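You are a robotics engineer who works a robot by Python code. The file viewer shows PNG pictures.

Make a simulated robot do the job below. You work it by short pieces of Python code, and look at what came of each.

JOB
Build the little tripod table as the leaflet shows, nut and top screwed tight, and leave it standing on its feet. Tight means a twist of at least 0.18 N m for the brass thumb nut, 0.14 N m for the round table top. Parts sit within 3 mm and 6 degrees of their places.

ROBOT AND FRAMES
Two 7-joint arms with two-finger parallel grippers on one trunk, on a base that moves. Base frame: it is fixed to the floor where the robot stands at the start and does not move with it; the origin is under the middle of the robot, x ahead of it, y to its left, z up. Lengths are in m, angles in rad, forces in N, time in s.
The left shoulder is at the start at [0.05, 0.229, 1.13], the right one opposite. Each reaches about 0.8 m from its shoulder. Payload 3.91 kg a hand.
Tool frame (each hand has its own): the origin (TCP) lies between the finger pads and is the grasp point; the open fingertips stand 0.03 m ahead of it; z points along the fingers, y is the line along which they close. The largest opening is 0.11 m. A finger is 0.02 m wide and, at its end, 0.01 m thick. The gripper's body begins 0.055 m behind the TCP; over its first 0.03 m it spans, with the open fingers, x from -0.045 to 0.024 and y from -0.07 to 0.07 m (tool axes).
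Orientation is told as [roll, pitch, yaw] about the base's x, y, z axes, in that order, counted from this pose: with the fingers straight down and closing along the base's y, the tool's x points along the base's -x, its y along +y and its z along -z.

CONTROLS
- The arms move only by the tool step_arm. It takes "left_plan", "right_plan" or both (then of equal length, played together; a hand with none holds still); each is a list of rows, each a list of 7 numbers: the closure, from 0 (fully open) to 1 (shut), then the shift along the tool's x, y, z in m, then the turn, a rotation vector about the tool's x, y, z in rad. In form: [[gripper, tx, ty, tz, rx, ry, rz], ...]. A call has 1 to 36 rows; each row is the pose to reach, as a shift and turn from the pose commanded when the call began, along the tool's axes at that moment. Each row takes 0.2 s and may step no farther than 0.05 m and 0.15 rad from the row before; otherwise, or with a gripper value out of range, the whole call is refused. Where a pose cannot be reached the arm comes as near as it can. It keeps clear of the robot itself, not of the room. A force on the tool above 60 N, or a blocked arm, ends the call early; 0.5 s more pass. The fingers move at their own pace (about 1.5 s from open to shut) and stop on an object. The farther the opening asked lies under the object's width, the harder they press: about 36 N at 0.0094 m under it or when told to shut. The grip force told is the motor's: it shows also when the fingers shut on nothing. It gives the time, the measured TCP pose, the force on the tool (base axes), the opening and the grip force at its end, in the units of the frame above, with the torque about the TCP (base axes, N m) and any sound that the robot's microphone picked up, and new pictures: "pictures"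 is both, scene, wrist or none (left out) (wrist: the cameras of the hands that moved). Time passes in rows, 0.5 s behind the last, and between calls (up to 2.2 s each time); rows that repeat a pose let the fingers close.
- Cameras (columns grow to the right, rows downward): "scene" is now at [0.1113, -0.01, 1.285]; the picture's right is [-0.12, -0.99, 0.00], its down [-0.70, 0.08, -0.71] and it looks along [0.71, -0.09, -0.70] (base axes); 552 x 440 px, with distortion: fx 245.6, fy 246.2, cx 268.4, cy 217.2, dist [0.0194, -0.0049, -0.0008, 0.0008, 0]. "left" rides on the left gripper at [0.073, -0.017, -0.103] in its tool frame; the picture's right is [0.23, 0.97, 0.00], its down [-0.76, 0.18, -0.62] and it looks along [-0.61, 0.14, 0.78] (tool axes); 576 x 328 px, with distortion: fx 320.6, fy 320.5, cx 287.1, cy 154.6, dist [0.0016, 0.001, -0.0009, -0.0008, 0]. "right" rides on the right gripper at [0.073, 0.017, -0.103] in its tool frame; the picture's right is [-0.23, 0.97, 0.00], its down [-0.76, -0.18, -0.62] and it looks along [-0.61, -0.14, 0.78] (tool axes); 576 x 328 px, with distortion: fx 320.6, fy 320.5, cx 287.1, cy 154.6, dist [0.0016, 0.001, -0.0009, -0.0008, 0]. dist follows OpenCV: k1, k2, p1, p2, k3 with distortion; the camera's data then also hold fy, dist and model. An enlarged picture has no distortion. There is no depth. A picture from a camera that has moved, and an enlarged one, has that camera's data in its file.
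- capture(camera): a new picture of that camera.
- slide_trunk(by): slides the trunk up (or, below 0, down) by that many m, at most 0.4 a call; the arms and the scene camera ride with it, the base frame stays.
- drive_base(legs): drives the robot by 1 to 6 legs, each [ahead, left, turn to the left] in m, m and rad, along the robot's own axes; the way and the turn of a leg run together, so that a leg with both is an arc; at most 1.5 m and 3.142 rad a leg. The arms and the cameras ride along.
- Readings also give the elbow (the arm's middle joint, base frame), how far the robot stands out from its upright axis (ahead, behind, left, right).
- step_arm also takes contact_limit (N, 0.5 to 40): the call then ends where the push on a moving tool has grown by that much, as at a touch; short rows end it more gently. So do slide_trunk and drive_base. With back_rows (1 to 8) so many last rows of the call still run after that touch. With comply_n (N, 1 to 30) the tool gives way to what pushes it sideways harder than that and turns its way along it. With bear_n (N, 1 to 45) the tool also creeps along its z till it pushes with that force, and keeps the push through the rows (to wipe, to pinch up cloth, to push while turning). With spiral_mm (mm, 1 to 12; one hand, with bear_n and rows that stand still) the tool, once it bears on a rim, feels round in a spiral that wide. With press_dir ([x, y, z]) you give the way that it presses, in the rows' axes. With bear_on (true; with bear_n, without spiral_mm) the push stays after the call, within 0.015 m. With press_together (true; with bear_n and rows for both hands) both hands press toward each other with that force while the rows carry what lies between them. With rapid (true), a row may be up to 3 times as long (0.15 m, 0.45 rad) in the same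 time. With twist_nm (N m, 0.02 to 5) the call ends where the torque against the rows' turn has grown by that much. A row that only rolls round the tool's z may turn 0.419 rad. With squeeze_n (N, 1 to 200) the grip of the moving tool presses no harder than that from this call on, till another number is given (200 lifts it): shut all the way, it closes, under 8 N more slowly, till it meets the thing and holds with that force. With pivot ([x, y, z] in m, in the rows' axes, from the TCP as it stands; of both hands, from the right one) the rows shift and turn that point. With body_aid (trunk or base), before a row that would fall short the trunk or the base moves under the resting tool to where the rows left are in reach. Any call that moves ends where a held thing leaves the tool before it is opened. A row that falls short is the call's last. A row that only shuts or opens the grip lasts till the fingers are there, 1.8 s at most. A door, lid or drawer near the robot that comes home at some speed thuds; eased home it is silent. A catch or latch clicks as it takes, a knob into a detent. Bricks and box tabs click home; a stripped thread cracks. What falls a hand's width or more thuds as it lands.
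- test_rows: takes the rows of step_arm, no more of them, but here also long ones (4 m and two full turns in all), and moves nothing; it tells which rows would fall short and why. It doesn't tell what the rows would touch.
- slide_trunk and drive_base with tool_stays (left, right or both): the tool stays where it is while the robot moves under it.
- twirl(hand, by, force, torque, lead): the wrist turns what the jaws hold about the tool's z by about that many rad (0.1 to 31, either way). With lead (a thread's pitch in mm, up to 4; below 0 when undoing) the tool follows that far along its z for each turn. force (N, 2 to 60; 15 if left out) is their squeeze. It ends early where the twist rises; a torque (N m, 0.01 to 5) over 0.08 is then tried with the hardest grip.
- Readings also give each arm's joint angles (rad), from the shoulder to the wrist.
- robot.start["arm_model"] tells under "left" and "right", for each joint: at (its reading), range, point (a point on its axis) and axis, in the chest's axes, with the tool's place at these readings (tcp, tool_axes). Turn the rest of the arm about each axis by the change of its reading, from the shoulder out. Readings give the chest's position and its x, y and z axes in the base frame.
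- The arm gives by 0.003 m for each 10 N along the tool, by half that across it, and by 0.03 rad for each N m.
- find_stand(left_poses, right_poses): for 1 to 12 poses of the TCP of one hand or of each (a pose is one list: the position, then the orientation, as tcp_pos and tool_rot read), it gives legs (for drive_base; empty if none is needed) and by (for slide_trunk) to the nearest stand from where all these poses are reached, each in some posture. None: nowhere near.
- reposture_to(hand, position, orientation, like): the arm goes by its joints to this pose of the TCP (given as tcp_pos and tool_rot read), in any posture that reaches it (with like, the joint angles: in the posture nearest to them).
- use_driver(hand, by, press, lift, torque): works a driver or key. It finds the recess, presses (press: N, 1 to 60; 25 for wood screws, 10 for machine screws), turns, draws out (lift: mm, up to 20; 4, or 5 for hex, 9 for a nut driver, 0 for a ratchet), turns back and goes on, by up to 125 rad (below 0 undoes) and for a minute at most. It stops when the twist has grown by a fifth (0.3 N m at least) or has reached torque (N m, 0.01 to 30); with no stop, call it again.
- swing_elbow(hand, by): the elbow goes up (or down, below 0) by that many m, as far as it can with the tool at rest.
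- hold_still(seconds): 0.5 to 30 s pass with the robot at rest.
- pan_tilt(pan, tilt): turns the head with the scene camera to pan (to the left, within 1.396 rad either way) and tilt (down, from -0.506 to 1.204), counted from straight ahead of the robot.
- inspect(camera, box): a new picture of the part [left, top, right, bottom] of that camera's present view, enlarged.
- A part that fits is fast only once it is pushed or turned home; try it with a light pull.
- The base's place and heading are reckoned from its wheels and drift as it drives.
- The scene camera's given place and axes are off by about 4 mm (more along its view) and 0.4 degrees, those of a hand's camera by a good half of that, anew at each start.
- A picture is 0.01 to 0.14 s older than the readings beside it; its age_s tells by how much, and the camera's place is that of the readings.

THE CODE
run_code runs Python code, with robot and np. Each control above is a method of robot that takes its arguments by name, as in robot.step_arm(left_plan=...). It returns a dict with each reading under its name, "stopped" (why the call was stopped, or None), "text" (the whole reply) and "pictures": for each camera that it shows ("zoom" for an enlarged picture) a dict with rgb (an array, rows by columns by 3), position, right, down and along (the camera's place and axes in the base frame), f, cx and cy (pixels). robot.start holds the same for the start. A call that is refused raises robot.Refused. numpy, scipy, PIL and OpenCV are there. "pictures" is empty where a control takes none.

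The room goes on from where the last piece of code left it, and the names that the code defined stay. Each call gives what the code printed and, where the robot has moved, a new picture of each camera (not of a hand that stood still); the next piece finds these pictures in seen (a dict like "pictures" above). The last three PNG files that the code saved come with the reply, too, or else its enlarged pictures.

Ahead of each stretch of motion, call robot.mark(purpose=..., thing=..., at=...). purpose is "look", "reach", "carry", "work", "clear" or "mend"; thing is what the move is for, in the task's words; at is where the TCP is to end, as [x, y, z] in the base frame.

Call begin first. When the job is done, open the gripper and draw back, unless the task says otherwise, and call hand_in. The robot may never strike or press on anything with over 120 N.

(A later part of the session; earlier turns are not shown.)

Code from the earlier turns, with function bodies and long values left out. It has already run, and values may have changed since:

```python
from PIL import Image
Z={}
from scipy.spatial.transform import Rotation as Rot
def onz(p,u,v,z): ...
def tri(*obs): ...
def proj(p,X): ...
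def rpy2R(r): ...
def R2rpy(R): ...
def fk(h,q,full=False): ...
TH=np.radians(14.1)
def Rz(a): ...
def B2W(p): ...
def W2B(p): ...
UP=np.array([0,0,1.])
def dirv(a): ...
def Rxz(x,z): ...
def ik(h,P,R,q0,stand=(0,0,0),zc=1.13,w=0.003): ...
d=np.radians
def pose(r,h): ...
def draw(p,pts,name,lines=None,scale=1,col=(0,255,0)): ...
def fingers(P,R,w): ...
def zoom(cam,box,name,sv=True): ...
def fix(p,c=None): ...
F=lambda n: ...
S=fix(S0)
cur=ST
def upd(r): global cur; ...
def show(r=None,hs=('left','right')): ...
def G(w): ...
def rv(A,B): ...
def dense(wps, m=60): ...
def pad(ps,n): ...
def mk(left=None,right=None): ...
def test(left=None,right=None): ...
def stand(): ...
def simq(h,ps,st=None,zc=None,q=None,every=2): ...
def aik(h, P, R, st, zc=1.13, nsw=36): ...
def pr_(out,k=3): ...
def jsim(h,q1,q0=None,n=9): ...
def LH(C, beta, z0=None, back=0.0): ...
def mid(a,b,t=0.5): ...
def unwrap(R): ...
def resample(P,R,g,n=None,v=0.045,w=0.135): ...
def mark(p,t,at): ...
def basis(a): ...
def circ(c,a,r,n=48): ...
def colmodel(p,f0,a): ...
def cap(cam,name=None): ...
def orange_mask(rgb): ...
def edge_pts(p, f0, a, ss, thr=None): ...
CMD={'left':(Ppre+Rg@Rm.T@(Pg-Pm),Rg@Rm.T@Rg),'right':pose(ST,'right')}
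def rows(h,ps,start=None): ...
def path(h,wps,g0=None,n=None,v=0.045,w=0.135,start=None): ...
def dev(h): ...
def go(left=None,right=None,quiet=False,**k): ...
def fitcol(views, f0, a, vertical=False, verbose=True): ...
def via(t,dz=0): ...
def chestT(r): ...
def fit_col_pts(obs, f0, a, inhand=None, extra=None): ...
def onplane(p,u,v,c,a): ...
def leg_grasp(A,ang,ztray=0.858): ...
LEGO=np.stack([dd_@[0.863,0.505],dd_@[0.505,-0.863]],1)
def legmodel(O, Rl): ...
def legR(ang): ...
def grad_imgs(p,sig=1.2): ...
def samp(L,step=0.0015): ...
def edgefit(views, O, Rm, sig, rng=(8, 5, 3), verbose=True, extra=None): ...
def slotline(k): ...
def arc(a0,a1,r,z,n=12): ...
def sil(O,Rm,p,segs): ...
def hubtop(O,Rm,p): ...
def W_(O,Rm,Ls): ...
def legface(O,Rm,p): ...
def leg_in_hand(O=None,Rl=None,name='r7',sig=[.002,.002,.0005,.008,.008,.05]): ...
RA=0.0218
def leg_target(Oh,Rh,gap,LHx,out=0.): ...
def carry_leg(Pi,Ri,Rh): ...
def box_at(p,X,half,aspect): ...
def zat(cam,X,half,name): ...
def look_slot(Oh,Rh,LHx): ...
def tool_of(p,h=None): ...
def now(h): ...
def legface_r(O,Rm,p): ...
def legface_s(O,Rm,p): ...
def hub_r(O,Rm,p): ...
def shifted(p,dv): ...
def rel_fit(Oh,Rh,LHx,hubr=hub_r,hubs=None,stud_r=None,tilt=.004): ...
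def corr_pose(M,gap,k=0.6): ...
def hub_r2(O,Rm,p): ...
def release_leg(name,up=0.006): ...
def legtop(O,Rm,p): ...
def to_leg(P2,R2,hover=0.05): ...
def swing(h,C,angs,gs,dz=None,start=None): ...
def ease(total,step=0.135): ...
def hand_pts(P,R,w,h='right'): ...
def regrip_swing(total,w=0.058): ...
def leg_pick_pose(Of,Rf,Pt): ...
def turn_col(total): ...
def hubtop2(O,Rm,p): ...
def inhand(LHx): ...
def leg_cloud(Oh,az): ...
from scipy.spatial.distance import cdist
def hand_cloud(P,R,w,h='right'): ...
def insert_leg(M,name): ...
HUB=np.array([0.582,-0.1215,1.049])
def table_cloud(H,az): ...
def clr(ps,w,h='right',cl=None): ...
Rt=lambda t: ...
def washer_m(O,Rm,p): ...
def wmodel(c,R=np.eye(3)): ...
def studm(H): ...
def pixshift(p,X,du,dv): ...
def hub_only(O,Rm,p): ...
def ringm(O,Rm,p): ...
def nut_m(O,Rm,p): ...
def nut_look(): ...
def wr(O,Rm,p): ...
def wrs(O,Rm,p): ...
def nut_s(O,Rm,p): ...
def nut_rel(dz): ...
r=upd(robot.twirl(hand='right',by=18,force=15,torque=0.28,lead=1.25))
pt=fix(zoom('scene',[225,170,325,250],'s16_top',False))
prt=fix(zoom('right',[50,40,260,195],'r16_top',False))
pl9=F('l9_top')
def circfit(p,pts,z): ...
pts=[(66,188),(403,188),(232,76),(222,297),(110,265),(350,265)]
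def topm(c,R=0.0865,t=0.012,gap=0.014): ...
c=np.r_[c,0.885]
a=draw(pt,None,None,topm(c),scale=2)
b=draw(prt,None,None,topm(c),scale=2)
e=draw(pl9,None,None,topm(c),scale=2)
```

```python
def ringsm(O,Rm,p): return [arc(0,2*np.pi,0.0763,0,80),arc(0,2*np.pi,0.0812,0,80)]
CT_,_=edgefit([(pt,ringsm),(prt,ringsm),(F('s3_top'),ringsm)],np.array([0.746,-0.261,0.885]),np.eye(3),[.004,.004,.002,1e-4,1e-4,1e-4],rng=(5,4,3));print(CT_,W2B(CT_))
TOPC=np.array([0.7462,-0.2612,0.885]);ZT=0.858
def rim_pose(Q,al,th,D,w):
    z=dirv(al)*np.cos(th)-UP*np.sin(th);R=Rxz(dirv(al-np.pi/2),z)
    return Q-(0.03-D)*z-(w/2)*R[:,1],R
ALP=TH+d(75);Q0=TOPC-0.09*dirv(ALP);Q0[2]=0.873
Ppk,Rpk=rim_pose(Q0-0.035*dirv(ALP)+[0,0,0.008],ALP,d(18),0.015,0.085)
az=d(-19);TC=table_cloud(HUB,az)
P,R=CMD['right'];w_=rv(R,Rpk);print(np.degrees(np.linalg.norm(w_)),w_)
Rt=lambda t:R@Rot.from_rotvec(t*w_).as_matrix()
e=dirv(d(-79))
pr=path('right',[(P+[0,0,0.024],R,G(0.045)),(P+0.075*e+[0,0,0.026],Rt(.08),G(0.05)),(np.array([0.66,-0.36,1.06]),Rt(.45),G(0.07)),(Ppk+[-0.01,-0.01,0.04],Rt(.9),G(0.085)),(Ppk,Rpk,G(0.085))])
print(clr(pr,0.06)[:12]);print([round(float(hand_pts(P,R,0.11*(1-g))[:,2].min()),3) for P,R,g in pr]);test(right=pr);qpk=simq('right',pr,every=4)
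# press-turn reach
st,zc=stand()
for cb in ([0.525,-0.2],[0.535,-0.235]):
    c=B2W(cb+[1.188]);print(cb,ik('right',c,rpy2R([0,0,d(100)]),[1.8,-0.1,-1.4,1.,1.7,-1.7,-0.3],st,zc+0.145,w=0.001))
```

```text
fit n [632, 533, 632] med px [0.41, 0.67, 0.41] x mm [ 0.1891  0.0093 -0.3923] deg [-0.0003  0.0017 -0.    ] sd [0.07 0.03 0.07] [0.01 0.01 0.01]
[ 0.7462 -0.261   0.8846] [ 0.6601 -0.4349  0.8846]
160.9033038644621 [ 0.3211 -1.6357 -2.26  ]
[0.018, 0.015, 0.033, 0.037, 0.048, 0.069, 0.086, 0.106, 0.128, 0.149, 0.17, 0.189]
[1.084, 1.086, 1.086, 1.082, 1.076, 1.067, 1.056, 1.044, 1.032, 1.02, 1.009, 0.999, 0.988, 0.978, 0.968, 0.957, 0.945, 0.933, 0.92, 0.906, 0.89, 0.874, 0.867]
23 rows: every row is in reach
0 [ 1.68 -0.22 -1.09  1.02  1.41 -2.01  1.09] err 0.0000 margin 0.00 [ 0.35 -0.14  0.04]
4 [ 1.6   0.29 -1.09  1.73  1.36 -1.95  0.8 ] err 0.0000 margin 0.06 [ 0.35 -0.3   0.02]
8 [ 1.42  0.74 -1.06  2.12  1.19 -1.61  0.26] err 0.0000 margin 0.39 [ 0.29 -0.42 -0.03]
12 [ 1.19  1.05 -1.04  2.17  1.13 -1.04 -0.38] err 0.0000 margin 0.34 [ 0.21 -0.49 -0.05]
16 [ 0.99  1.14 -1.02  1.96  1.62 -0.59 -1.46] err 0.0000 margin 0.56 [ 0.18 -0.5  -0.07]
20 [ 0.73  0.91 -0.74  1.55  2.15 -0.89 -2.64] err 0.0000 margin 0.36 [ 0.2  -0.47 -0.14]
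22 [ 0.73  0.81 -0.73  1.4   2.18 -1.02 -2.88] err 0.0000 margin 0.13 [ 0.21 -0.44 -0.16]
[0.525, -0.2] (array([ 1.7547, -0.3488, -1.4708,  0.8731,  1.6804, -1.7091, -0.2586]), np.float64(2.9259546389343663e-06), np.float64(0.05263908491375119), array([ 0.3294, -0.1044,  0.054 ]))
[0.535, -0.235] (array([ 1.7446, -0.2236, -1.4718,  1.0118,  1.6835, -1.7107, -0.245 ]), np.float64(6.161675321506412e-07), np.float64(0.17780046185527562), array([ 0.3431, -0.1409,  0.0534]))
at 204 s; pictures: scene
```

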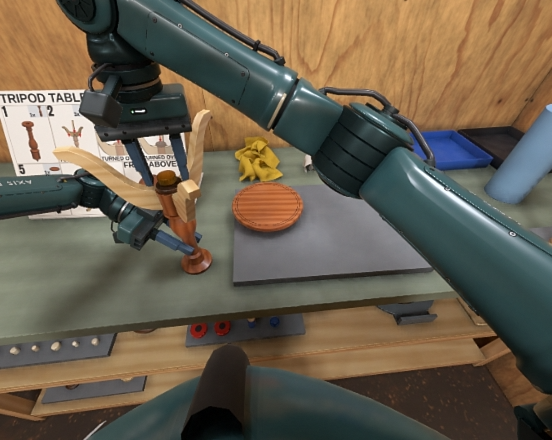

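```python
X,e=tri((S,244,70),(F('S3'),179,87));print('leaflet top right',W2B(X),e)
LF0=B2W([0.690,-0.236,0.84]);LF1=B2W([0.7285,0.188,0.84]);up_=X-LF0
LEAF=np.array([LF0+a*(LF1-LF0)+b*up_ for a in np.linspace(0,1,30) for b in np.linspace(0,1,22)])
TRAY=np.array([B2W([x,y,0.858]) for x in np.linspace(0.4625,0.77,25) for y in np.linspace(-0.78,-0.341,35)])
TOPP=np.vstack([circ(TOPC,UP,r,40) for r in (0.03,0.06,0.09)])
ALP=TH+d(58);Q0=TOPC-0.09*dirv(ALP);Q0[2]=0.873
Ppk,Rpk=rim_pose(Q0-0.035*dirv(ALP)+[0,0,0.008],ALP,d(18),0.015,0.085)
P,R=CMD['right'];w_=rv(R,Rpk);Rt=lambda t:R@Rot.from_rotvec(t*w_).as_matrix();e=dirv(d(-79))
pr=path('right',[(P+[0,0,0.026],R,G(0.045)),(P+0.075*e+[0,0,0.028],Rt(.08),G(0.05)),(np.array([0.65,-0.35,1.06]),Rt(.45),G(0.07)),(Ppk+[-0.01,-0.01,0.04],Rt(.9),G(0.085)),(Ppk,Rpk,G(0.085))])
print(clr(pr,0.05)[:12]);print([round(float(hand_pts(P,R,0.11*(1-g))[:,2].min()),3) for P,R,g in pr][-6:]);test(right=pr);qpk=simq('right',pr,every=6)
# the table in the left hand's frame
PL,RL=CMD['left'];HUBn=np.array([0.5815,-0.1228,1.049])
def legaz():
    out=[]
    for p,u,v in [(fix(Z['a']),388,276)]:
        X=onz(p,u,v,1.049+0.079);out.append((np.degrees(np.arctan2(*(X-HUBn)[[1,0]])),np.linalg.norm((X-HUBn)[:2])))
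    return out
print(legaz(),R2rpy(RL),np.degrees(np.arctan2(RL[1,2],RL[0,2])))
```

```text
leaflet top right [ 0.8357 -0.2516  1.1044] [0.0011, 0.0011]
[0.021, 0.016, 0.036, 0.038, 0.043, 0.062, 0.077, 0.093, 0.111, 0.131, 0.151, 0.169]
[0.936, 0.922, 0.908, 0.891, 0.874, 0.867]
22 rows: every row is in reach
0 [ 1.68 -0.22 -1.09  1.02  1.41 -2.01  1.09] err 0.0000 margin 0.00 [ 0.35 -0.14  0.04]
6 [ 1.58  0.48 -1.14  1.94  1.28 -1.86  0.62] err 0.0000 margin 0.15 [ 0.33 -0.36  0.01]
12 [ 1.32  1.01 -1.2   2.27  0.93 -1.17 -0.12] err 0.0000 margin 0.24 [ 0.23 -0.48 -0.04]
18 [ 1.19  1.22 -1.46  2.03  1.45 -0.23 -1.52] err 0.0000 margin 0.48 [ 0.17 -0.51 -0.04]
21 [ 0.72  1.06 -0.98  1.81  2.12 -0.42 -2.61] err 0.0000 margin 0.40 [ 0.17 -0.49 -0.12]
[(np.float64(-136.50693120746956), np.float64(0.12358782906326057))] [-0.002  -1.054  -1.7245] -98.93789352958115
at 204 s; pictures: scene
```

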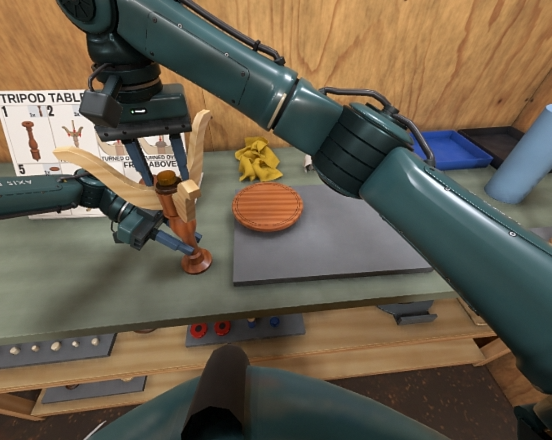

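```python
mark('reach','round table top',rim_pose(Q0,ALP,d(18),0.015,0.085)[0])
r=go(right=pr)
zoom('scene',[140,150,210,206],'a');
```

```text
t 209.2 stopped: None
right [ 0.7059 -0.3809  0.9253] [-1.257 -0.003  2.83 ] F [-0.7, 0.8, 0.7] T [-0.03, 0.0, 0.01] w 0.0848 g 0.1 
   q [1.789, 0.993, -2.379, 1.812, 0.913, 0.382, -1.049] el [0.5068, -0.7499, 1.1615]
right joints allow a turn about the tool's z of: [4.189, -3.665] | trunk travel left (down, up): [-0.356, 0.147] | robot x, y, heading: [0.1641, -0.3422, 0.248] | stands out: [0.573, 0.295, 0.487, 0.555] | chest position: [0.1673, -0.34, 1.1362]
dev right [-1.5323  0.3271 -0.7552] [0.0013 0.0027 0.0008]
at 209 s; pictures: scene, right, a.png
```

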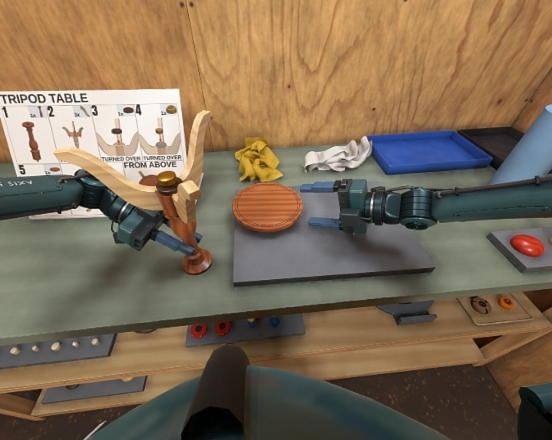

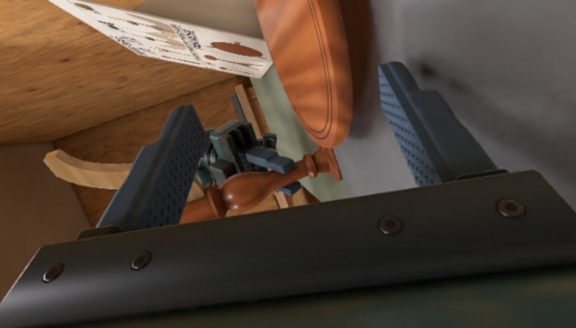

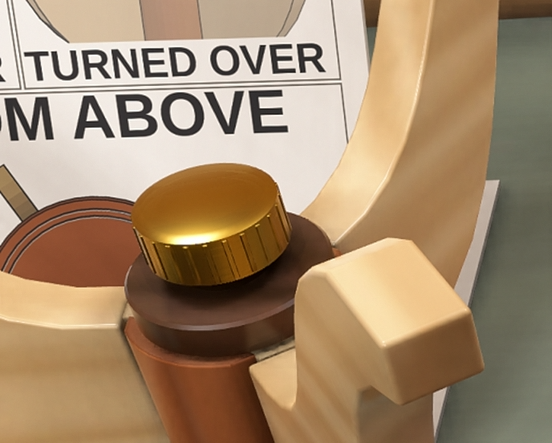

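```python
Sn=fix(cap('scene','S17'))
print('tray corner',W2B(onz(Sn,233,286,0.84)),'edge',W2B(onz(Sn,100,326,0.84)),W2B(onz(Sn,300,308,0.84)),'leaflet',W2B(onz(F('S3'),192,214,0.84)))
PL,RL=CMD['left'];G0=PL+RL@np.array([-0.001,0,0.013]);b0=np.arctan2(RL[1,2],RL[0,2])
az=d(-16.5);TCl=(table_cloud(np.r_[G0[:2],G0[2]+0.211-0.072],az)-G0)
CB=B2W([0.532,-0.222,0]);GF=np.r_[CB[:2],G0[2]-0.072+0.291-0.072+0.03];bF=TH+d(-47.6)
print(G0,GF)
def flip_pose(Gp,b,ph):
    Q=Rz(b-b0)@Rot.from_rotvec(dirv(b0)*ph).as_matrix();return Gp+Q@(PL-G0),Q@RL,1.
Gm=B2W([0.575,-0.19,1.145])
keys=[flip_pose(G0+[0,0,0.04],b0+d(2),0),flip_pose(G0+(Gm-G0)*[.4,.4,.6],b0+d(22),d(18)),flip_pose(Gm-[0,0,.015],b0+d(48),d(65)),flip_pose(Gm,bF-d(4),d(125)),flip_pose(GF+[0.008,0.008,0.03],bF,d(170)),flip_pose(GF,bF,np.pi)]
pl=path('left',keys,w=0.125);print(len(pl))
RHc=hand_cloud(*CMD['right'],0.085);q=np.array(cur['left_joint angles']);st,zc=stand()
for i,(P,R,g) in enumerate(pl):
    Q=R@RL.T;T_=(P-Q@(PL-G0))+TCl@Q.T;Hc=hand_cloud(P,R,0.024,'left');A_=np.vstack([T_,Hc])
    q,e,mg,el=ik('left',P,R,q,st,zc,w=0.001);pts=fk('left',q,True)[2]@Rz(st[2]).T+[st[0],st[1],zc];fa=np.linspace(pts[3],pts[5],15)
    if i%2==0 or i==len(pl)-1: print(i,'low %.3f'%T_[:,2].min(),'tray %.3f top %.3f leaf %.3f right %.3f'%tuple(cdist(A_,X).min() for X in (TRAY,TOPP,LEAF,RHc)),'minbx %.3f'%(T_@dirv(TH)).min(),'forearm %.3f'%(cdist(T_,fa).min()-.057),q.round(2),round(mg,2))
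test(left=pl)
```

```text
tray corner [ 0.4649 -0.3391  0.84  ] edge [ 0.4153 -0.0965  0.84  ] [ 0.4016 -0.466   0.84  ] leaflet [ 0.6897 -0.2351  0.84  ]
[ 0.583  -0.1216  0.9111] [ 0.5701 -0.0857  1.0881]
32
0 low 0.861 tray 0.056 top 0.101 leaf 0.107 right 0.223 minbx 0.426 forearm 0.050 [ 1.72  0.71 -2.15  1.43 -0.19  1.14  1.27] 0.41
2 low 0.925 tray 0.094 top 0.107 leaf 0.146 right 0.229 minbx 0.416 forearm 0.057 [ 1.9   0.87 -2.15  1.64 -0.22  0.96  1.37] 0.42
4 low 0.971 tray 0.144 top 0.141 leaf 0.153 right 0.242 minbx 0.410 forearm 0.057 [ 2.04  1.02 -2.16  1.8  -0.29  0.76  1.44] 0.41
6 low 1.001 tray 0.180 top 0.171 leaf 0.157 right 0.262 minbx 0.396 forearm 0.057 [ 2.18  1.11 -2.21  1.93 -0.44  0.57  1.49] 0.35
8 low 1.030 tray 0.217 top 0.203 leaf 0.161 right 0.289 minbx 0.369 forearm 0.057 [ 2.35  1.16 -2.33  2.04 -0.63  0.38  1.57] 0.24
10 low 1.056 tray 0.250 top 0.233 leaf 0.166 right 0.302 minbx 0.344 forearm 0.057 [ 2.58  1.14 -2.57  2.14 -0.89  0.13  1.74] 0.0
12 low 1.077 tray 0.275 top 0.257 leaf 0.169 right 0.268 minbx 0.329 forearm 0.057 [ 2.11  1.31 -2.03  2.24 -2.32  0.29  2.88] 0.12
14 low 1.095 tray 0.244 top 0.261 leaf 0.173 right 0.236 minbx 0.324 forearm 0.057 [ 1.81  1.33 -1.74  2.3  -2.73  0.4   3.  ] 0.0
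16 low 1.053 tray 0.196 top 0.212 leaf 0.180 right 0.211 minbx 0.330 forearm 0.057 [ 1.06  1.28 -0.99  2.33 -2.86  0.52  2.75] 0.0
18 low 1.010 tray 0.152 top 0.164 leaf 0.189 right 0.188 minbx 0.344 forearm 0.057 [ 0.53  1.04 -0.43  2.35 -2.86  0.58  2.26] 0.0
20 low 0.975 tray 0.117 top 0.119 leaf 0.201 right 0.169 minbx 0.368 forearm 0.057 [ 0.34  0.8  -0.25  2.34 -2.86  0.53  1.82] 0.0
22 low 0.946 tray 0.088 top 0.084 leaf 0.202 right 0.171 minbx 0.392 forearm 0.057 [ 0.27  0.7  -0.2   2.31 -2.86  0.4   1.5 ] 0.0
24 low 0.921 tray 0.067 top 0.066 leaf 0.158 right 0.189 minbx 0.400 forearm 0.057 [ 0.22  0.68 -0.2   2.28 -2.86  0.24  1.27] 0.0
26 low 0.903 tray 0.065 top 0.064 leaf 0.120 right 0.214 minbx 0.412 forearm 0.057 [ 0.18  0.69 -0.22  2.26 -2.86  0.09  1.05] 0.0
28 low 0.891 tray 0.079 top 0.078 leaf 0.083 right 0.240 minbx 0.429 forearm 0.057 [ 0.15  0.73 -0.26  2.23 -2.86 -0.07  0.84] 0.0
30 low 0.874 tray 0.034 top 0.097 leaf 0.051 right 0.248 minbx 0.447 forearm 0.057 [ 0.12  0.79 -0.33  2.17 -2.86 -0.25  0.66] 0.0
31 low 0.870 tray 0.028 top 0.102 leaf 0.045 right 0.249 minbx 0.450 forearm 0.057 [ 0.12  0.8  -0.34  2.16 -2.86 -0.28  0.62] 0.0
32 rows: every row is in reach
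at 209 s; pictures: scene
```

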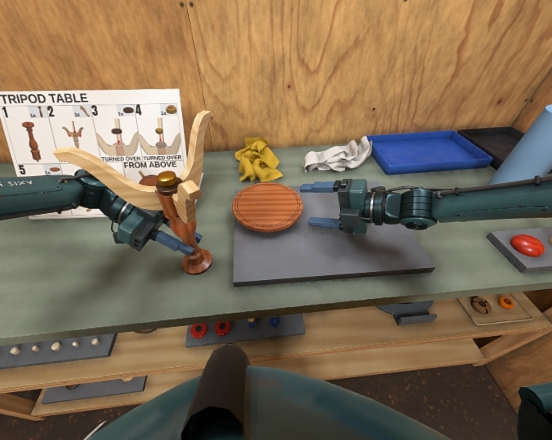

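```python
Gm=B2W([0.585,-0.19,1.145])
keys=[flip_pose(G0+[0,0,0.04],b0+d(1),0),flip_pose(G0+(Gm-G0)*[.5,.5,.6],b0+d(8),d(20)),flip_pose(Gm-[0,0,.015],b0+d(20),d(72)),flip_pose(Gm,b0+d(38),d(130)),flip_pose(GF+[0.01,0.01,0.03],bF-d(10),d(172)),flip_pose(GF,bF,np.pi)]
pl=path('left',keys,w=0.125);print(len(pl))
q=np.array(cur['left_joint angles'])
for i,(P,R,g) in enumerate(pl):
    Q=R@RL.T;T_=(P-Q@(PL-G0))+TCl@Q.T;Hc=hand_cloud(P,R,0.024,'left');A_=np.vstack([T_,Hc])
    q,e,mg,el=ik('left',P,R,q,st,zc,w=0.001);pts=fk('left',q,True)[2]@Rz(st[2]).T+[st[0],st[1],zc];fa=np.linspace(pts[3],pts[5],15)
    if i%2==0 or i==len(pl)-1: print(i,'low %.3f'%T_[:,2].min(),'tray %.3f top %.3f leaf %.3f right %.3f'%tuple(cdist(A_,X).min() for X in (TRAY,TOPP,LEAF,RHc)),'minbx %.3f'%(T_@dirv(TH)).min(),'forearm %.3f'%(cdist(T_,fa).min()-.057),q.round(2),round(mg,2))
test(left=pl)
```

```text
31
0 low 0.861 tray 0.056 top 0.101 leaf 0.106 right 0.222 minbx 0.426 forearm 0.049 [ 1.72  0.71 -2.15  1.42 -0.2   1.15  1.26] 0.41
2 low 0.937 tray 0.109 top 0.115 leaf 0.143 right 0.232 minbx 0.406 forearm 0.052 [ 1.88  0.85 -2.11  1.55 -0.22  1.09  1.28] 0.46
4 low 0.985 tray 0.163 top 0.154 leaf 0.146 right 0.249 minbx 0.384 forearm 0.049 [ 1.96  0.97 -2.05  1.62 -0.25  1.    1.2 ] 0.51
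6 low 1.018 tray 0.198 top 0.184 leaf 0.150 right 0.267 minbx 0.362 forearm 0.046 [ 1.98  1.07 -2.    1.69 -0.29  0.88  1.08] 0.56
8 low 1.048 tray 0.230 top 0.212 leaf 0.156 right 0.289 minbx 0.350 forearm 0.046 [ 1.97  1.15 -1.94  1.76 -0.3   0.75  0.91] 0.63
10 low 1.074 tray 0.256 top 0.236 leaf 0.161 right 0.307 minbx 0.347 forearm 0.049 [ 1.89  1.22 -1.85  1.83 -0.26  0.61  0.68] 0.68
12 low 1.094 tray 0.262 top 0.255 leaf 0.160 right 0.321 minbx 0.355 forearm 0.057 [ 1.76  1.27 -1.74  1.91 -0.19  0.46  0.38] 0.6
14 low 1.046 tray 0.208 top 0.266 leaf 0.164 right 0.306 minbx 0.364 forearm 0.057 [ 1.56  1.3  -1.55  1.98 -0.06  0.33  0.01] 0.54
16 low 1.003 tray 0.156 top 0.218 leaf 0.172 right 0.271 minbx 0.347 forearm 0.057 [ 1.21  1.29 -1.21  2.02  0.13  0.24 -0.45] 0.5
18 low 0.968 tray 0.113 top 0.165 leaf 0.184 right 0.235 minbx 0.344 forearm 0.057 [ 0.8   1.22 -0.8   2.03  0.21  0.22 -0.85] 0.48
20 low 0.941 tray 0.087 top 0.117 leaf 0.199 right 0.209 minbx 0.354 forearm 0.057 [ 0.57  1.09 -0.56  2.03  0.16  0.24 -1.1 ] 0.48
22 low 0.917 tray 0.069 top 0.085 leaf 0.172 right 0.206 minbx 0.369 forearm 0.057 [ 0.45  1.   -0.44  2.05  0.05  0.24 -1.3 ] 0.46
24 low 0.901 tray 0.063 top 0.069 leaf 0.130 right 0.214 minbx 0.388 forearm 0.057 [ 0.33  0.91 -0.35  2.09 -0.06  0.25 -1.49] 0.43
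26 low 0.892 tray 0.070 top 0.069 leaf 0.092 right 0.230 minbx 0.413 forearm 0.057 [ 0.23  0.81 -0.28  2.1  -0.18  0.31 -1.68] 0.41
28 low 0.881 tray 0.050 top 0.087 leaf 0.061 right 0.253 minbx 0.438 forearm 0.057 [ 0.13  0.72 -0.24  2.14 -0.29  0.3  -1.85] 0.37
30 low 0.870 tray 0.028 top 0.102 leaf 0.045 right 0.249 minbx 0.450 forearm 0.057 [ 0.06  0.65 -0.22  2.16 -0.35  0.29 -1.95] 0.36
31 rows: every row is in reach
at 209 s; pictures: scene
```

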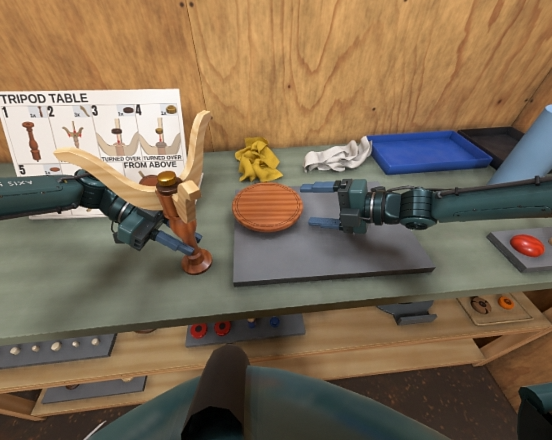

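```python
mark('carry','tripod table',pl[-1][0]-[0,0,0.03])
r=go(left=pl)
P,R=CMD['left'];Q=R@RL.T;Gn=P-Q@(PL-G0)
def tablem(Fc,a,az):
    # upright table: Fc = centre of the flange's face, a = direction to the nut
    L=[circ(Fc,a,.0325),circ(Fc,a,.0083),circ(Fc+.211*a,a,.0225)]
    for k in range(3):
        er=dirv(az+k*2*np.pi/3);er=er-a*(er@a);er/=np.linalg.norm(er);n=np.cross(er,a)
        for s in(-1,1): L.append(np.array([Fc+(.2105+u)*a+(RA+r_)*er+s*.007*n for r_,u in LEGO]))
    return L
azF=TH+d(-10);Fc=Gn+0.072*UP
p=fix(zoom('scene',[60,90,300,310],'s18',False));draw(p,None,'a.png',tablem(Fc,-UP,azF)+colmodel(p,Fc,-UP)[:2],scale=2);print(Fc)
```

```text
t 215.8 stopped: None
left [ 0.5605 -0.0794  1.0815] [ 3.12   1.055 -0.603] F [-1.4, 0.4, -3.4] T [0.0, 0.03, 0.03] w 0.0239 g 35.5 
   q [0.066, 0.682, -0.239, 2.162, -0.22, 0.274, -2.061] el [0.1449, 0.087, 0.8941]
left joints allow a turn about the tool's z of: [1.745, -6.283] | trunk travel left (down, up): [-0.356, 0.147] | robot x, y, heading: [0.1641, -0.3422, 0.248] | stands out: [0.544, 0.295, 0.493, 0.555] | chest position: [0.1668, -0.3393, 1.1349]
dev left [ 0.2818 -0.2034 -1.0453] [-0.0074  0.0062  0.001 ]
[ 0.5701 -0.0857  1.1601]
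at 216 s; pictures: scene, left, a.png
```

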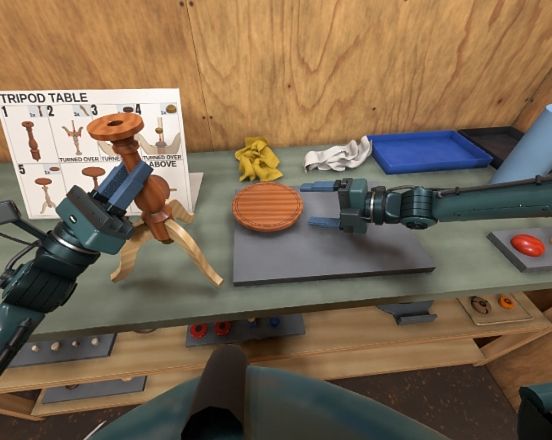

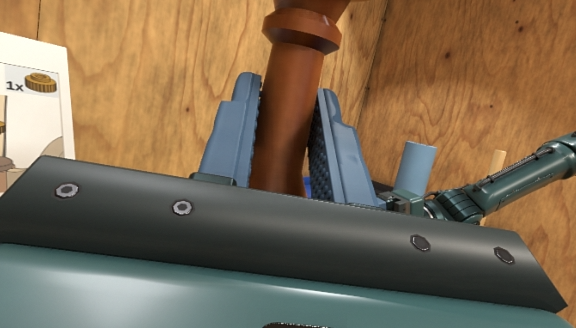

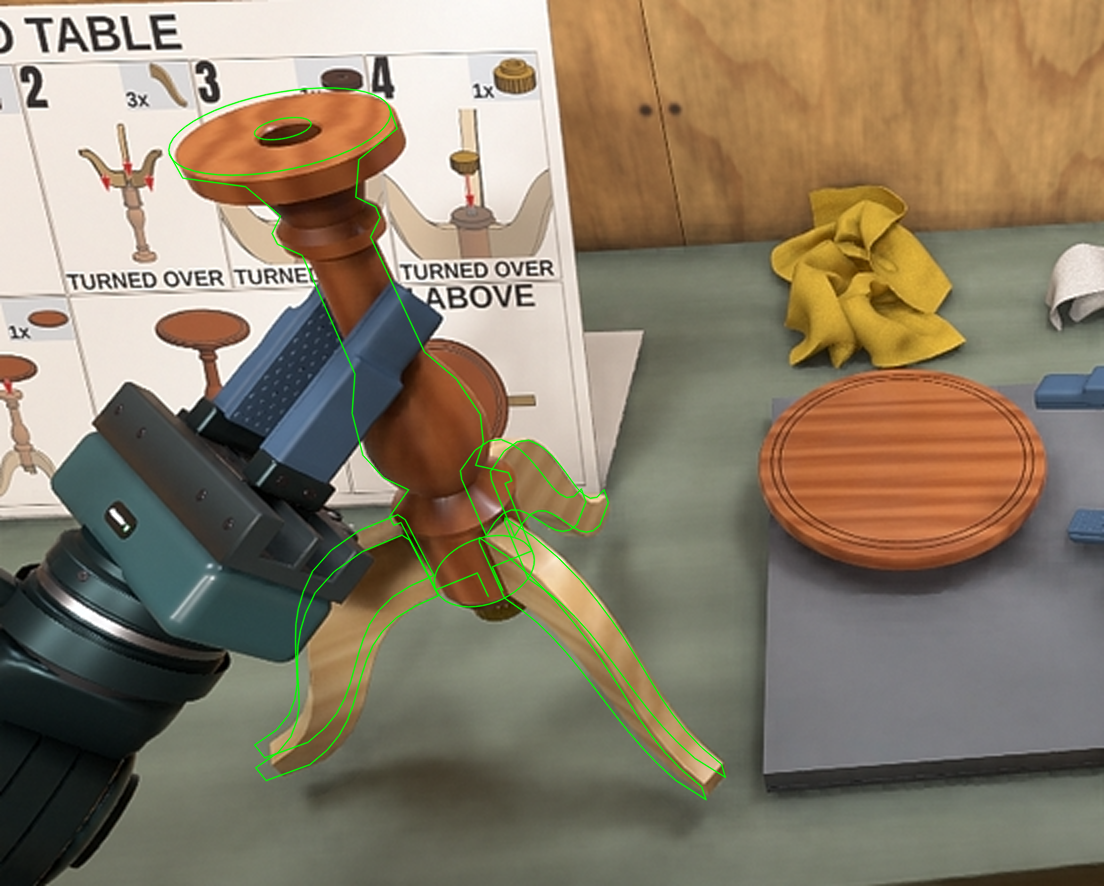

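```python
pb=fix(zoom('right',[120,70,340,215],'r18',False));draw(pb,None,'b.png',tablem(Fc,-UP,azF)+colmodel(pb,Fc,-UP)[:2],scale=2)
def tab_s(O,Rm,p):
    L=[arc(0,2*np.pi,.0322,0,40),arc(0,2*np.pi,.0092,0,14)]
    for k in range(3):
        er=dirv(k*2*np.pi/3);n=dirv(k*2*np.pi/3+np.pi/2)
        if k==2:
            for s in(-1,1): L.append(np.array([-(.2105+u)*UP+(RA+r_)*er+s*.007*n for r_,u in LEGO[14:26]]))
        else:
            v=Rm.T@(p['position']-O);s=np.sign(v@n)
            L.append(np.array([-(.2105+u)*UP+(RA+r_)*er+s*.007*n for r_,u in (LEGO[2:14] if k==1 else LEGO[6:24])]))
    return L
Ot,Rt_=edgefit([(p,tab_s)],Fc,Rz(azF),[.003,.003,.002,.02,.02,.05],rng=(8,6,4,3));print(Ot,Rt_[:,2],np.degrees(np.arctan2(Rt_[1,0],Rt_[0,0])-TH))
draw(p,None,'a.png',W_(Ot,Rt_,tab_s(Ot,Rt_,p)),scale=2);
```

```text
fit n [467] med px [0.27] x mm [-1.9913 -2.7417 -1.0399] deg [0.0336 0.0415 0.6855] sd [0.78 0.59 0.38] [0.08 0.09 0.09]
[ 0.5683 -0.0886  1.1591] [ 0.0008 -0.0005  1.    ] -9.314527066547432
at 216 s; pictures: b.png, a.png
```

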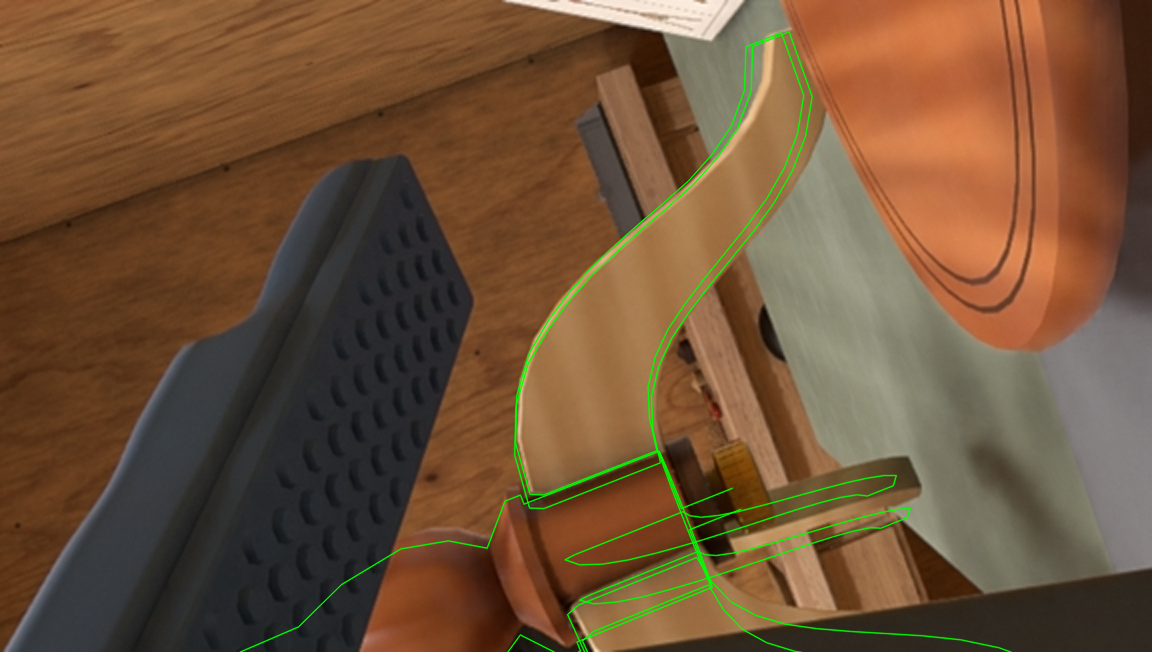

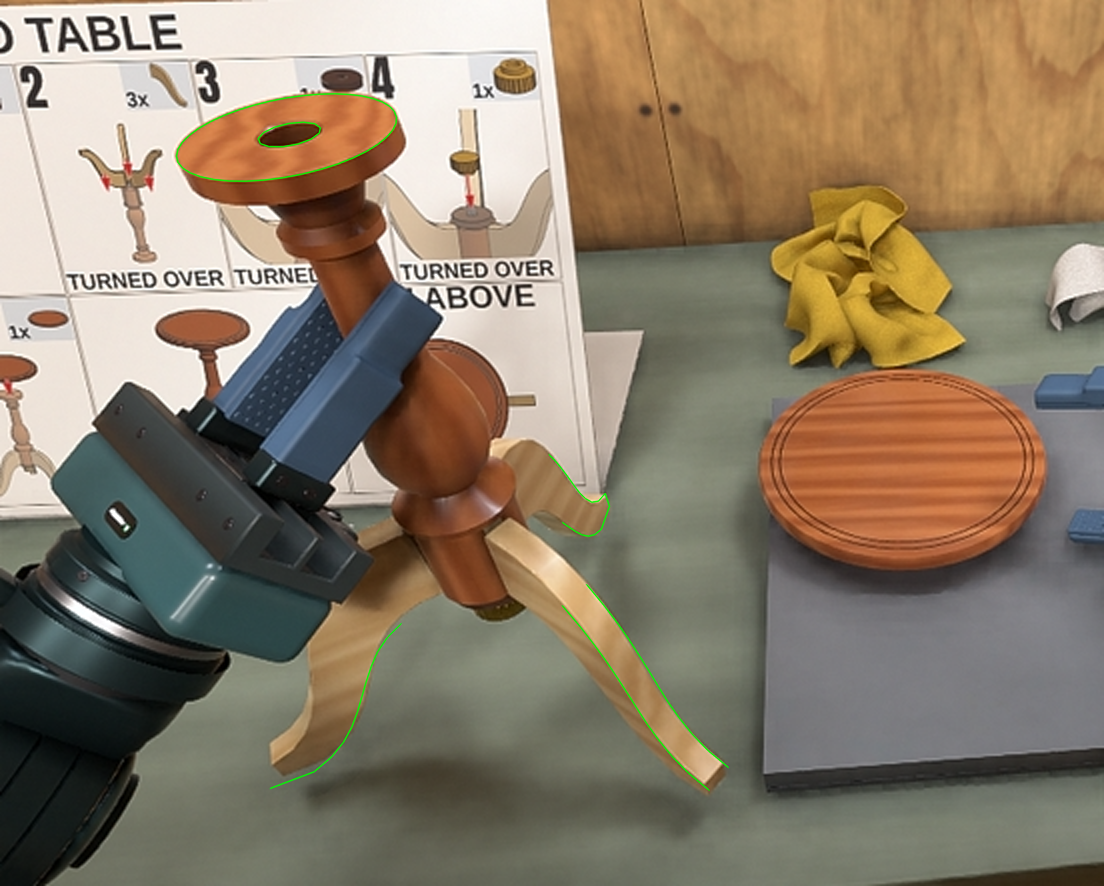

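```python
P,R=CMD['left'];mark('carry','tripod table',P-[0,0,0.03])
ps=[(P-[0,0,z],R,1) for z in [0.004,0.009,0.014,0.018,0.021,0.0235,0.026,0.028,0.030,0.032,0.034,0.036]]
r=go(left=ps,contact_limit=6);print(P)
p=fix(cap('right'));u,v=proj(p,np.r_[Fc[:2],0.905])[0]
zoom('right',[u-45,v-26,u+45,v+26],'b');zoom('scene',[60,90,300,310],'a');
```

```text
t 219.0 stopped: stopped in row 12 (left hand): the force on the tool changed by as much as was asked; the commanded pose now lies on the row's line, as far along as the tool got
left [ 0.5596 -0.0784  1.0502] [ 3.12   1.057 -0.606] F [1.1, -0.1, -2.3] T [0.04, -0.01, -0.01] w 0.0239 g 35.9 
   q [0.007, 0.628, -0.234, 2.101, -0.251, 0.367, -2.103] el [0.1345, 0.0715, 0.8815]
left joints allow a turn about the tool's z of: [1.571, -6.283] | trunk travel left (down, up): [-0.356, 0.147] | robot x, y, heading: [0.1641, -0.3422, 0.248] | stands out: [0.543, 0.295, 0.478, 0.555] | chest position: [0.1667, -0.3395, 1.1348] | stopped in row 12 (left hand): the force on the tool changed by as much as was asked; the commanded pose now lies on the row's line, as far along as the tool got
dev left [0. 0. 0.] [0. 0. 0.]
[ 0.5602 -0.0792  1.0825]
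at 219 s; pictures: scene, left, b.png, a.png
```

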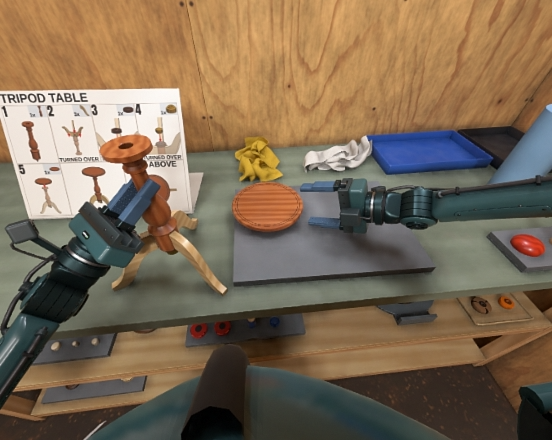

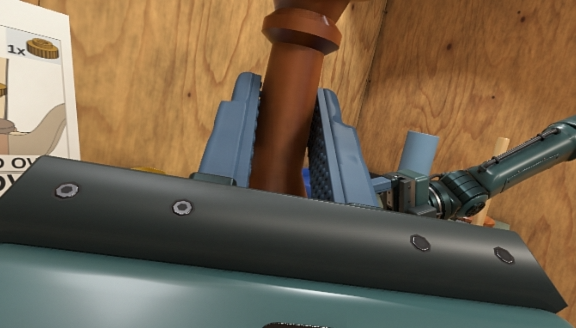

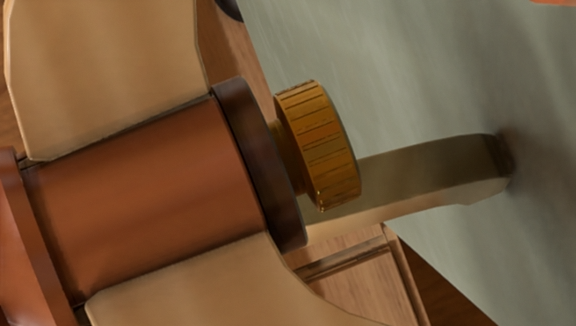

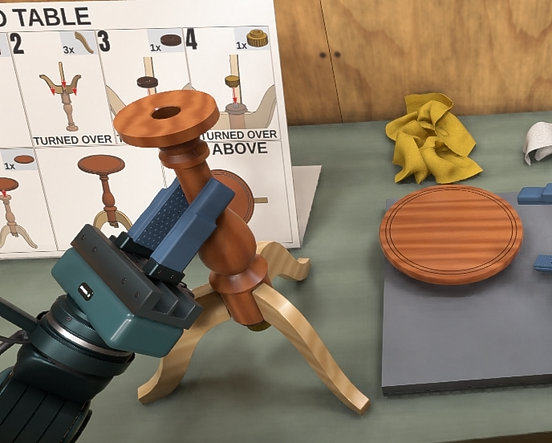

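```python
pb=fix(zoom('right',[240,0,500,200],'r19',False));Pt,Rt_=tool_of(Z['r19']);pt=fix(zoom('scene',[225,165,365,260],'s19',False))
def top_r(O,Rm,p): return [arc(0,2*np.pi,0.0763,0,80),arc(0,2*np.pi,0.0812,0,80)]
Cr_,_=edgefit([(pb,top_r)],TOPC,np.eye(3),[.002,.002,.002,1e-4,1e-4,1e-4],rng=(3,2,2));print(Cr_,Pt-CMD['right'][0])
def topfull(c,a=UP): return [circ(c,a,0.0763,72),circ(c,a,.088,72),circ(c-.003*a,a,.09,72),circ(c-.008*a,a,.09,72),circ(c-.012*a,a,.086,72)]
draw(pb,None,'a.png',topfull(Cr_)+fingers(Pt,Rt_,0.085),scale=2);draw(pt,None,'b.png',topfull(TOPC)[:1]+fingers(*CMD['right'],0.085),scale=2);
```

```text
fit n [351] med px [0.51] x mm [ 1.8874 -5.5922  2.212 ] deg [ 0.0013 -0.0005  0.    ] sd [0.28 0.75 0.2 ] [0.01 0.01 0.01]
[ 0.7481 -0.2668  0.8872] [-0.0023  0.0009 -0.0025]
at 219 s; pictures: a.png, b.png
```

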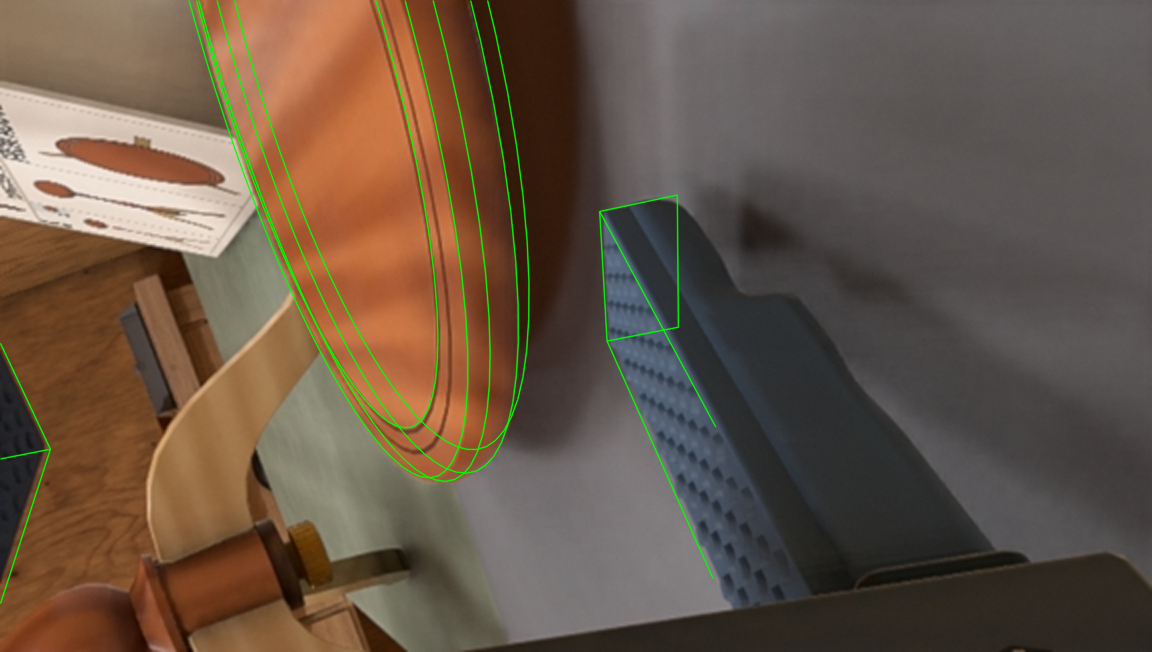

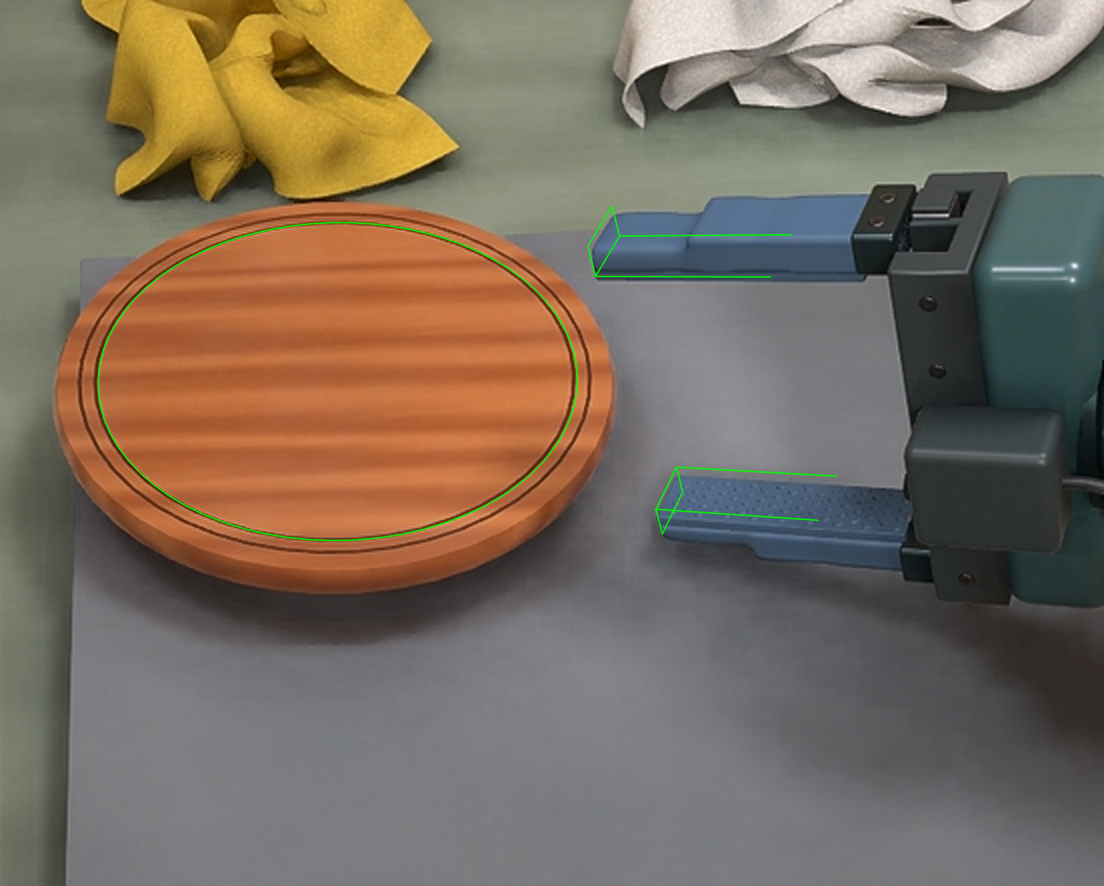

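```python
ua=dirv(ALP)
def Qof(th):
    # near lower rim edge when the top tilts by th about the boss's far edge, later about its far rim
    t1=d(14.7)
    def rot(p,c,t): q=p-c;return c+np.array([q[0]*np.cos(t)+q[1]*np.sin(t),-q[0]*np.sin(t)+q[1]*np.cos(t)])
    q=rot(np.array([0,.015]),np.array([.123,0]),min(th,t1))
    if th>t1: q=rot(q,rot(np.array([.18,.015]),np.array([.123,0]),t1),th-t1)
    return np.r_[(TOPC-0.09*ua)[:2],ZT]+q[0]*ua+q[1]*UP
THH=d(18);g=G(0.085)
Pin,Rin=rim_pose(Qof(0)+[0,0,0.0012],ALP,THH,0.015,0.085)
P,R=CMD['right']
ps=[(P+(Pin-P)*[a,a,b],Rin,g) for a,b in [(.12,.3),(.26,.65),(.4,.95),(.54,1),(.68,1),(.8,1),(.9,1),(1,1)]]
ps+=[rim_pose(Qof(d(t))+[0,0,0.001],ALP,THH,D,0.085)+(g,) for t,D in [(1.5,.017),(3,.02),(4.5,.023),(6,.026),(7.5,.029),(9,.031),(10.5,.032),(12,.032)]]
test(right=ps)
mark('reach','round table top',ps[-1][0])
r=go(right=ps,contact_limit=4)
zoom('scene',[225,155,365,250],'a');zoom('right',[240,0,500,200],'b');
```

```text
16 rows: every row is in reach
t 220.5 stopped: stopped in row 5 (right hand): the force on the tool changed by as much as was asked; the commanded pose now lies on the row's line, as far along as the tool got
right [ 0.71   -0.3671  0.9186] [-1.257 -0.003  2.828] F [-0.8, 0.2, 0.4] T [0.02, 0.0, 0.01] w 0.0848 g 0.1 
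   q [1.667, 0.986, -2.234, 1.78, 0.831, 0.326, -0.995] el [0.5108, -0.746, 1.1406]
right joints allow a turn about the tool's z of: [4.189, -3.665] | trunk travel left (down, up): [-0.358, 0.145] | robot x, y, heading: [0.1641, -0.3422, 0.248] | stands out: [0.551, 0.295, 0.478, 0.551] | chest position: [0.1677, -0.3397, 1.1371] | stopped in row 5 (right hand): the force on the tool changed by as much as was asked; the commanded pose now lies on the row's line, as far along as the tool got
dev right [0. 0. 0.] [0. 0. 0.]
at 221 s; pictures: scene, right, a.png, b.png
```

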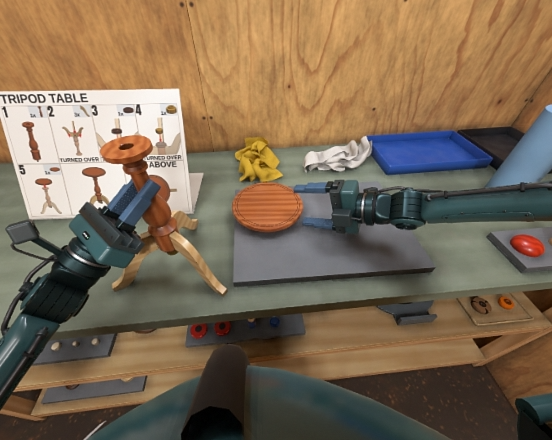

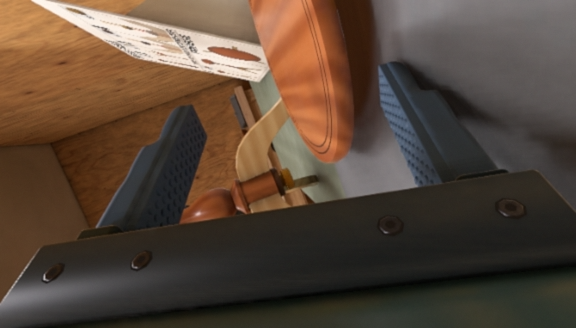

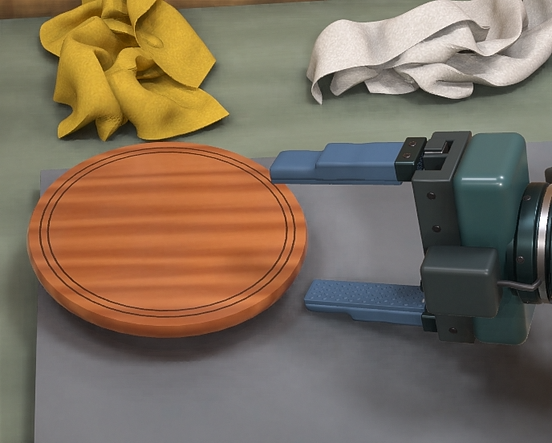

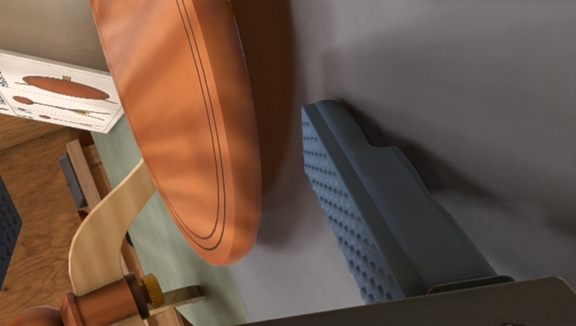

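```python
P,R=CMD['right'];print(P,Pin);dz=P[2]+0.002-Pin[2];print(dz)
Pin2=Pin+[0,0,dz]
ps=[(P+(Pin2-P)*[a,a,b],Rin,g) for a,b in [(.1,1),(.3,1),(.55,1),(.8,1),(1,1)]]
ps+=[rim_pose(Qof(d(t))+[0,0,0.001+dz],ALP,THH,D,0.085)+(g,) for t,D in [(1,.017),(2.5,.02),(4,.023),(5.5,.026),(7,.029),(8.5,.031),(10,.032),(11.5,.032)]]
mark('reach','round table top',ps[-1][0])
r=go(right=ps,contact_limit=4)
zoom('scene',[225,155,365,250],'a');zoom('right',[240,0,500,200],'b');
```

```text
[ 0.71   -0.3671  0.9186] [ 0.7182 -0.3479  0.9193]
0.0013448431418316975
t 223.5 stopped: None
right [ 0.7251 -0.3274  0.9392] [-1.257 -0.003  2.828] F [0.3, 0.0, 0.0] T [0.02, -0.01, -0.03] w 0.0849 g 0.0 
   q [1.672, 0.885, -2.164, 1.738, 0.866, 0.258, -0.955] el [0.5312, -0.7209, 1.145]
right joints allow a turn about the tool's z of: [4.189, -3.84] | trunk travel left (down, up): [-0.358, 0.145] | robot x, y, heading: [0.1641, -0.3422, 0.248] | stands out: [0.576, 0.295, 0.478, 0.532] | chest position: [0.1677, -0.3397, 1.1371]
dev right [ 0.2628 -0.0595 -0.1678] [ 0.0013  0.0027 -0.0012]
at 224 s; pictures: scene, right, a.png, b.png
```

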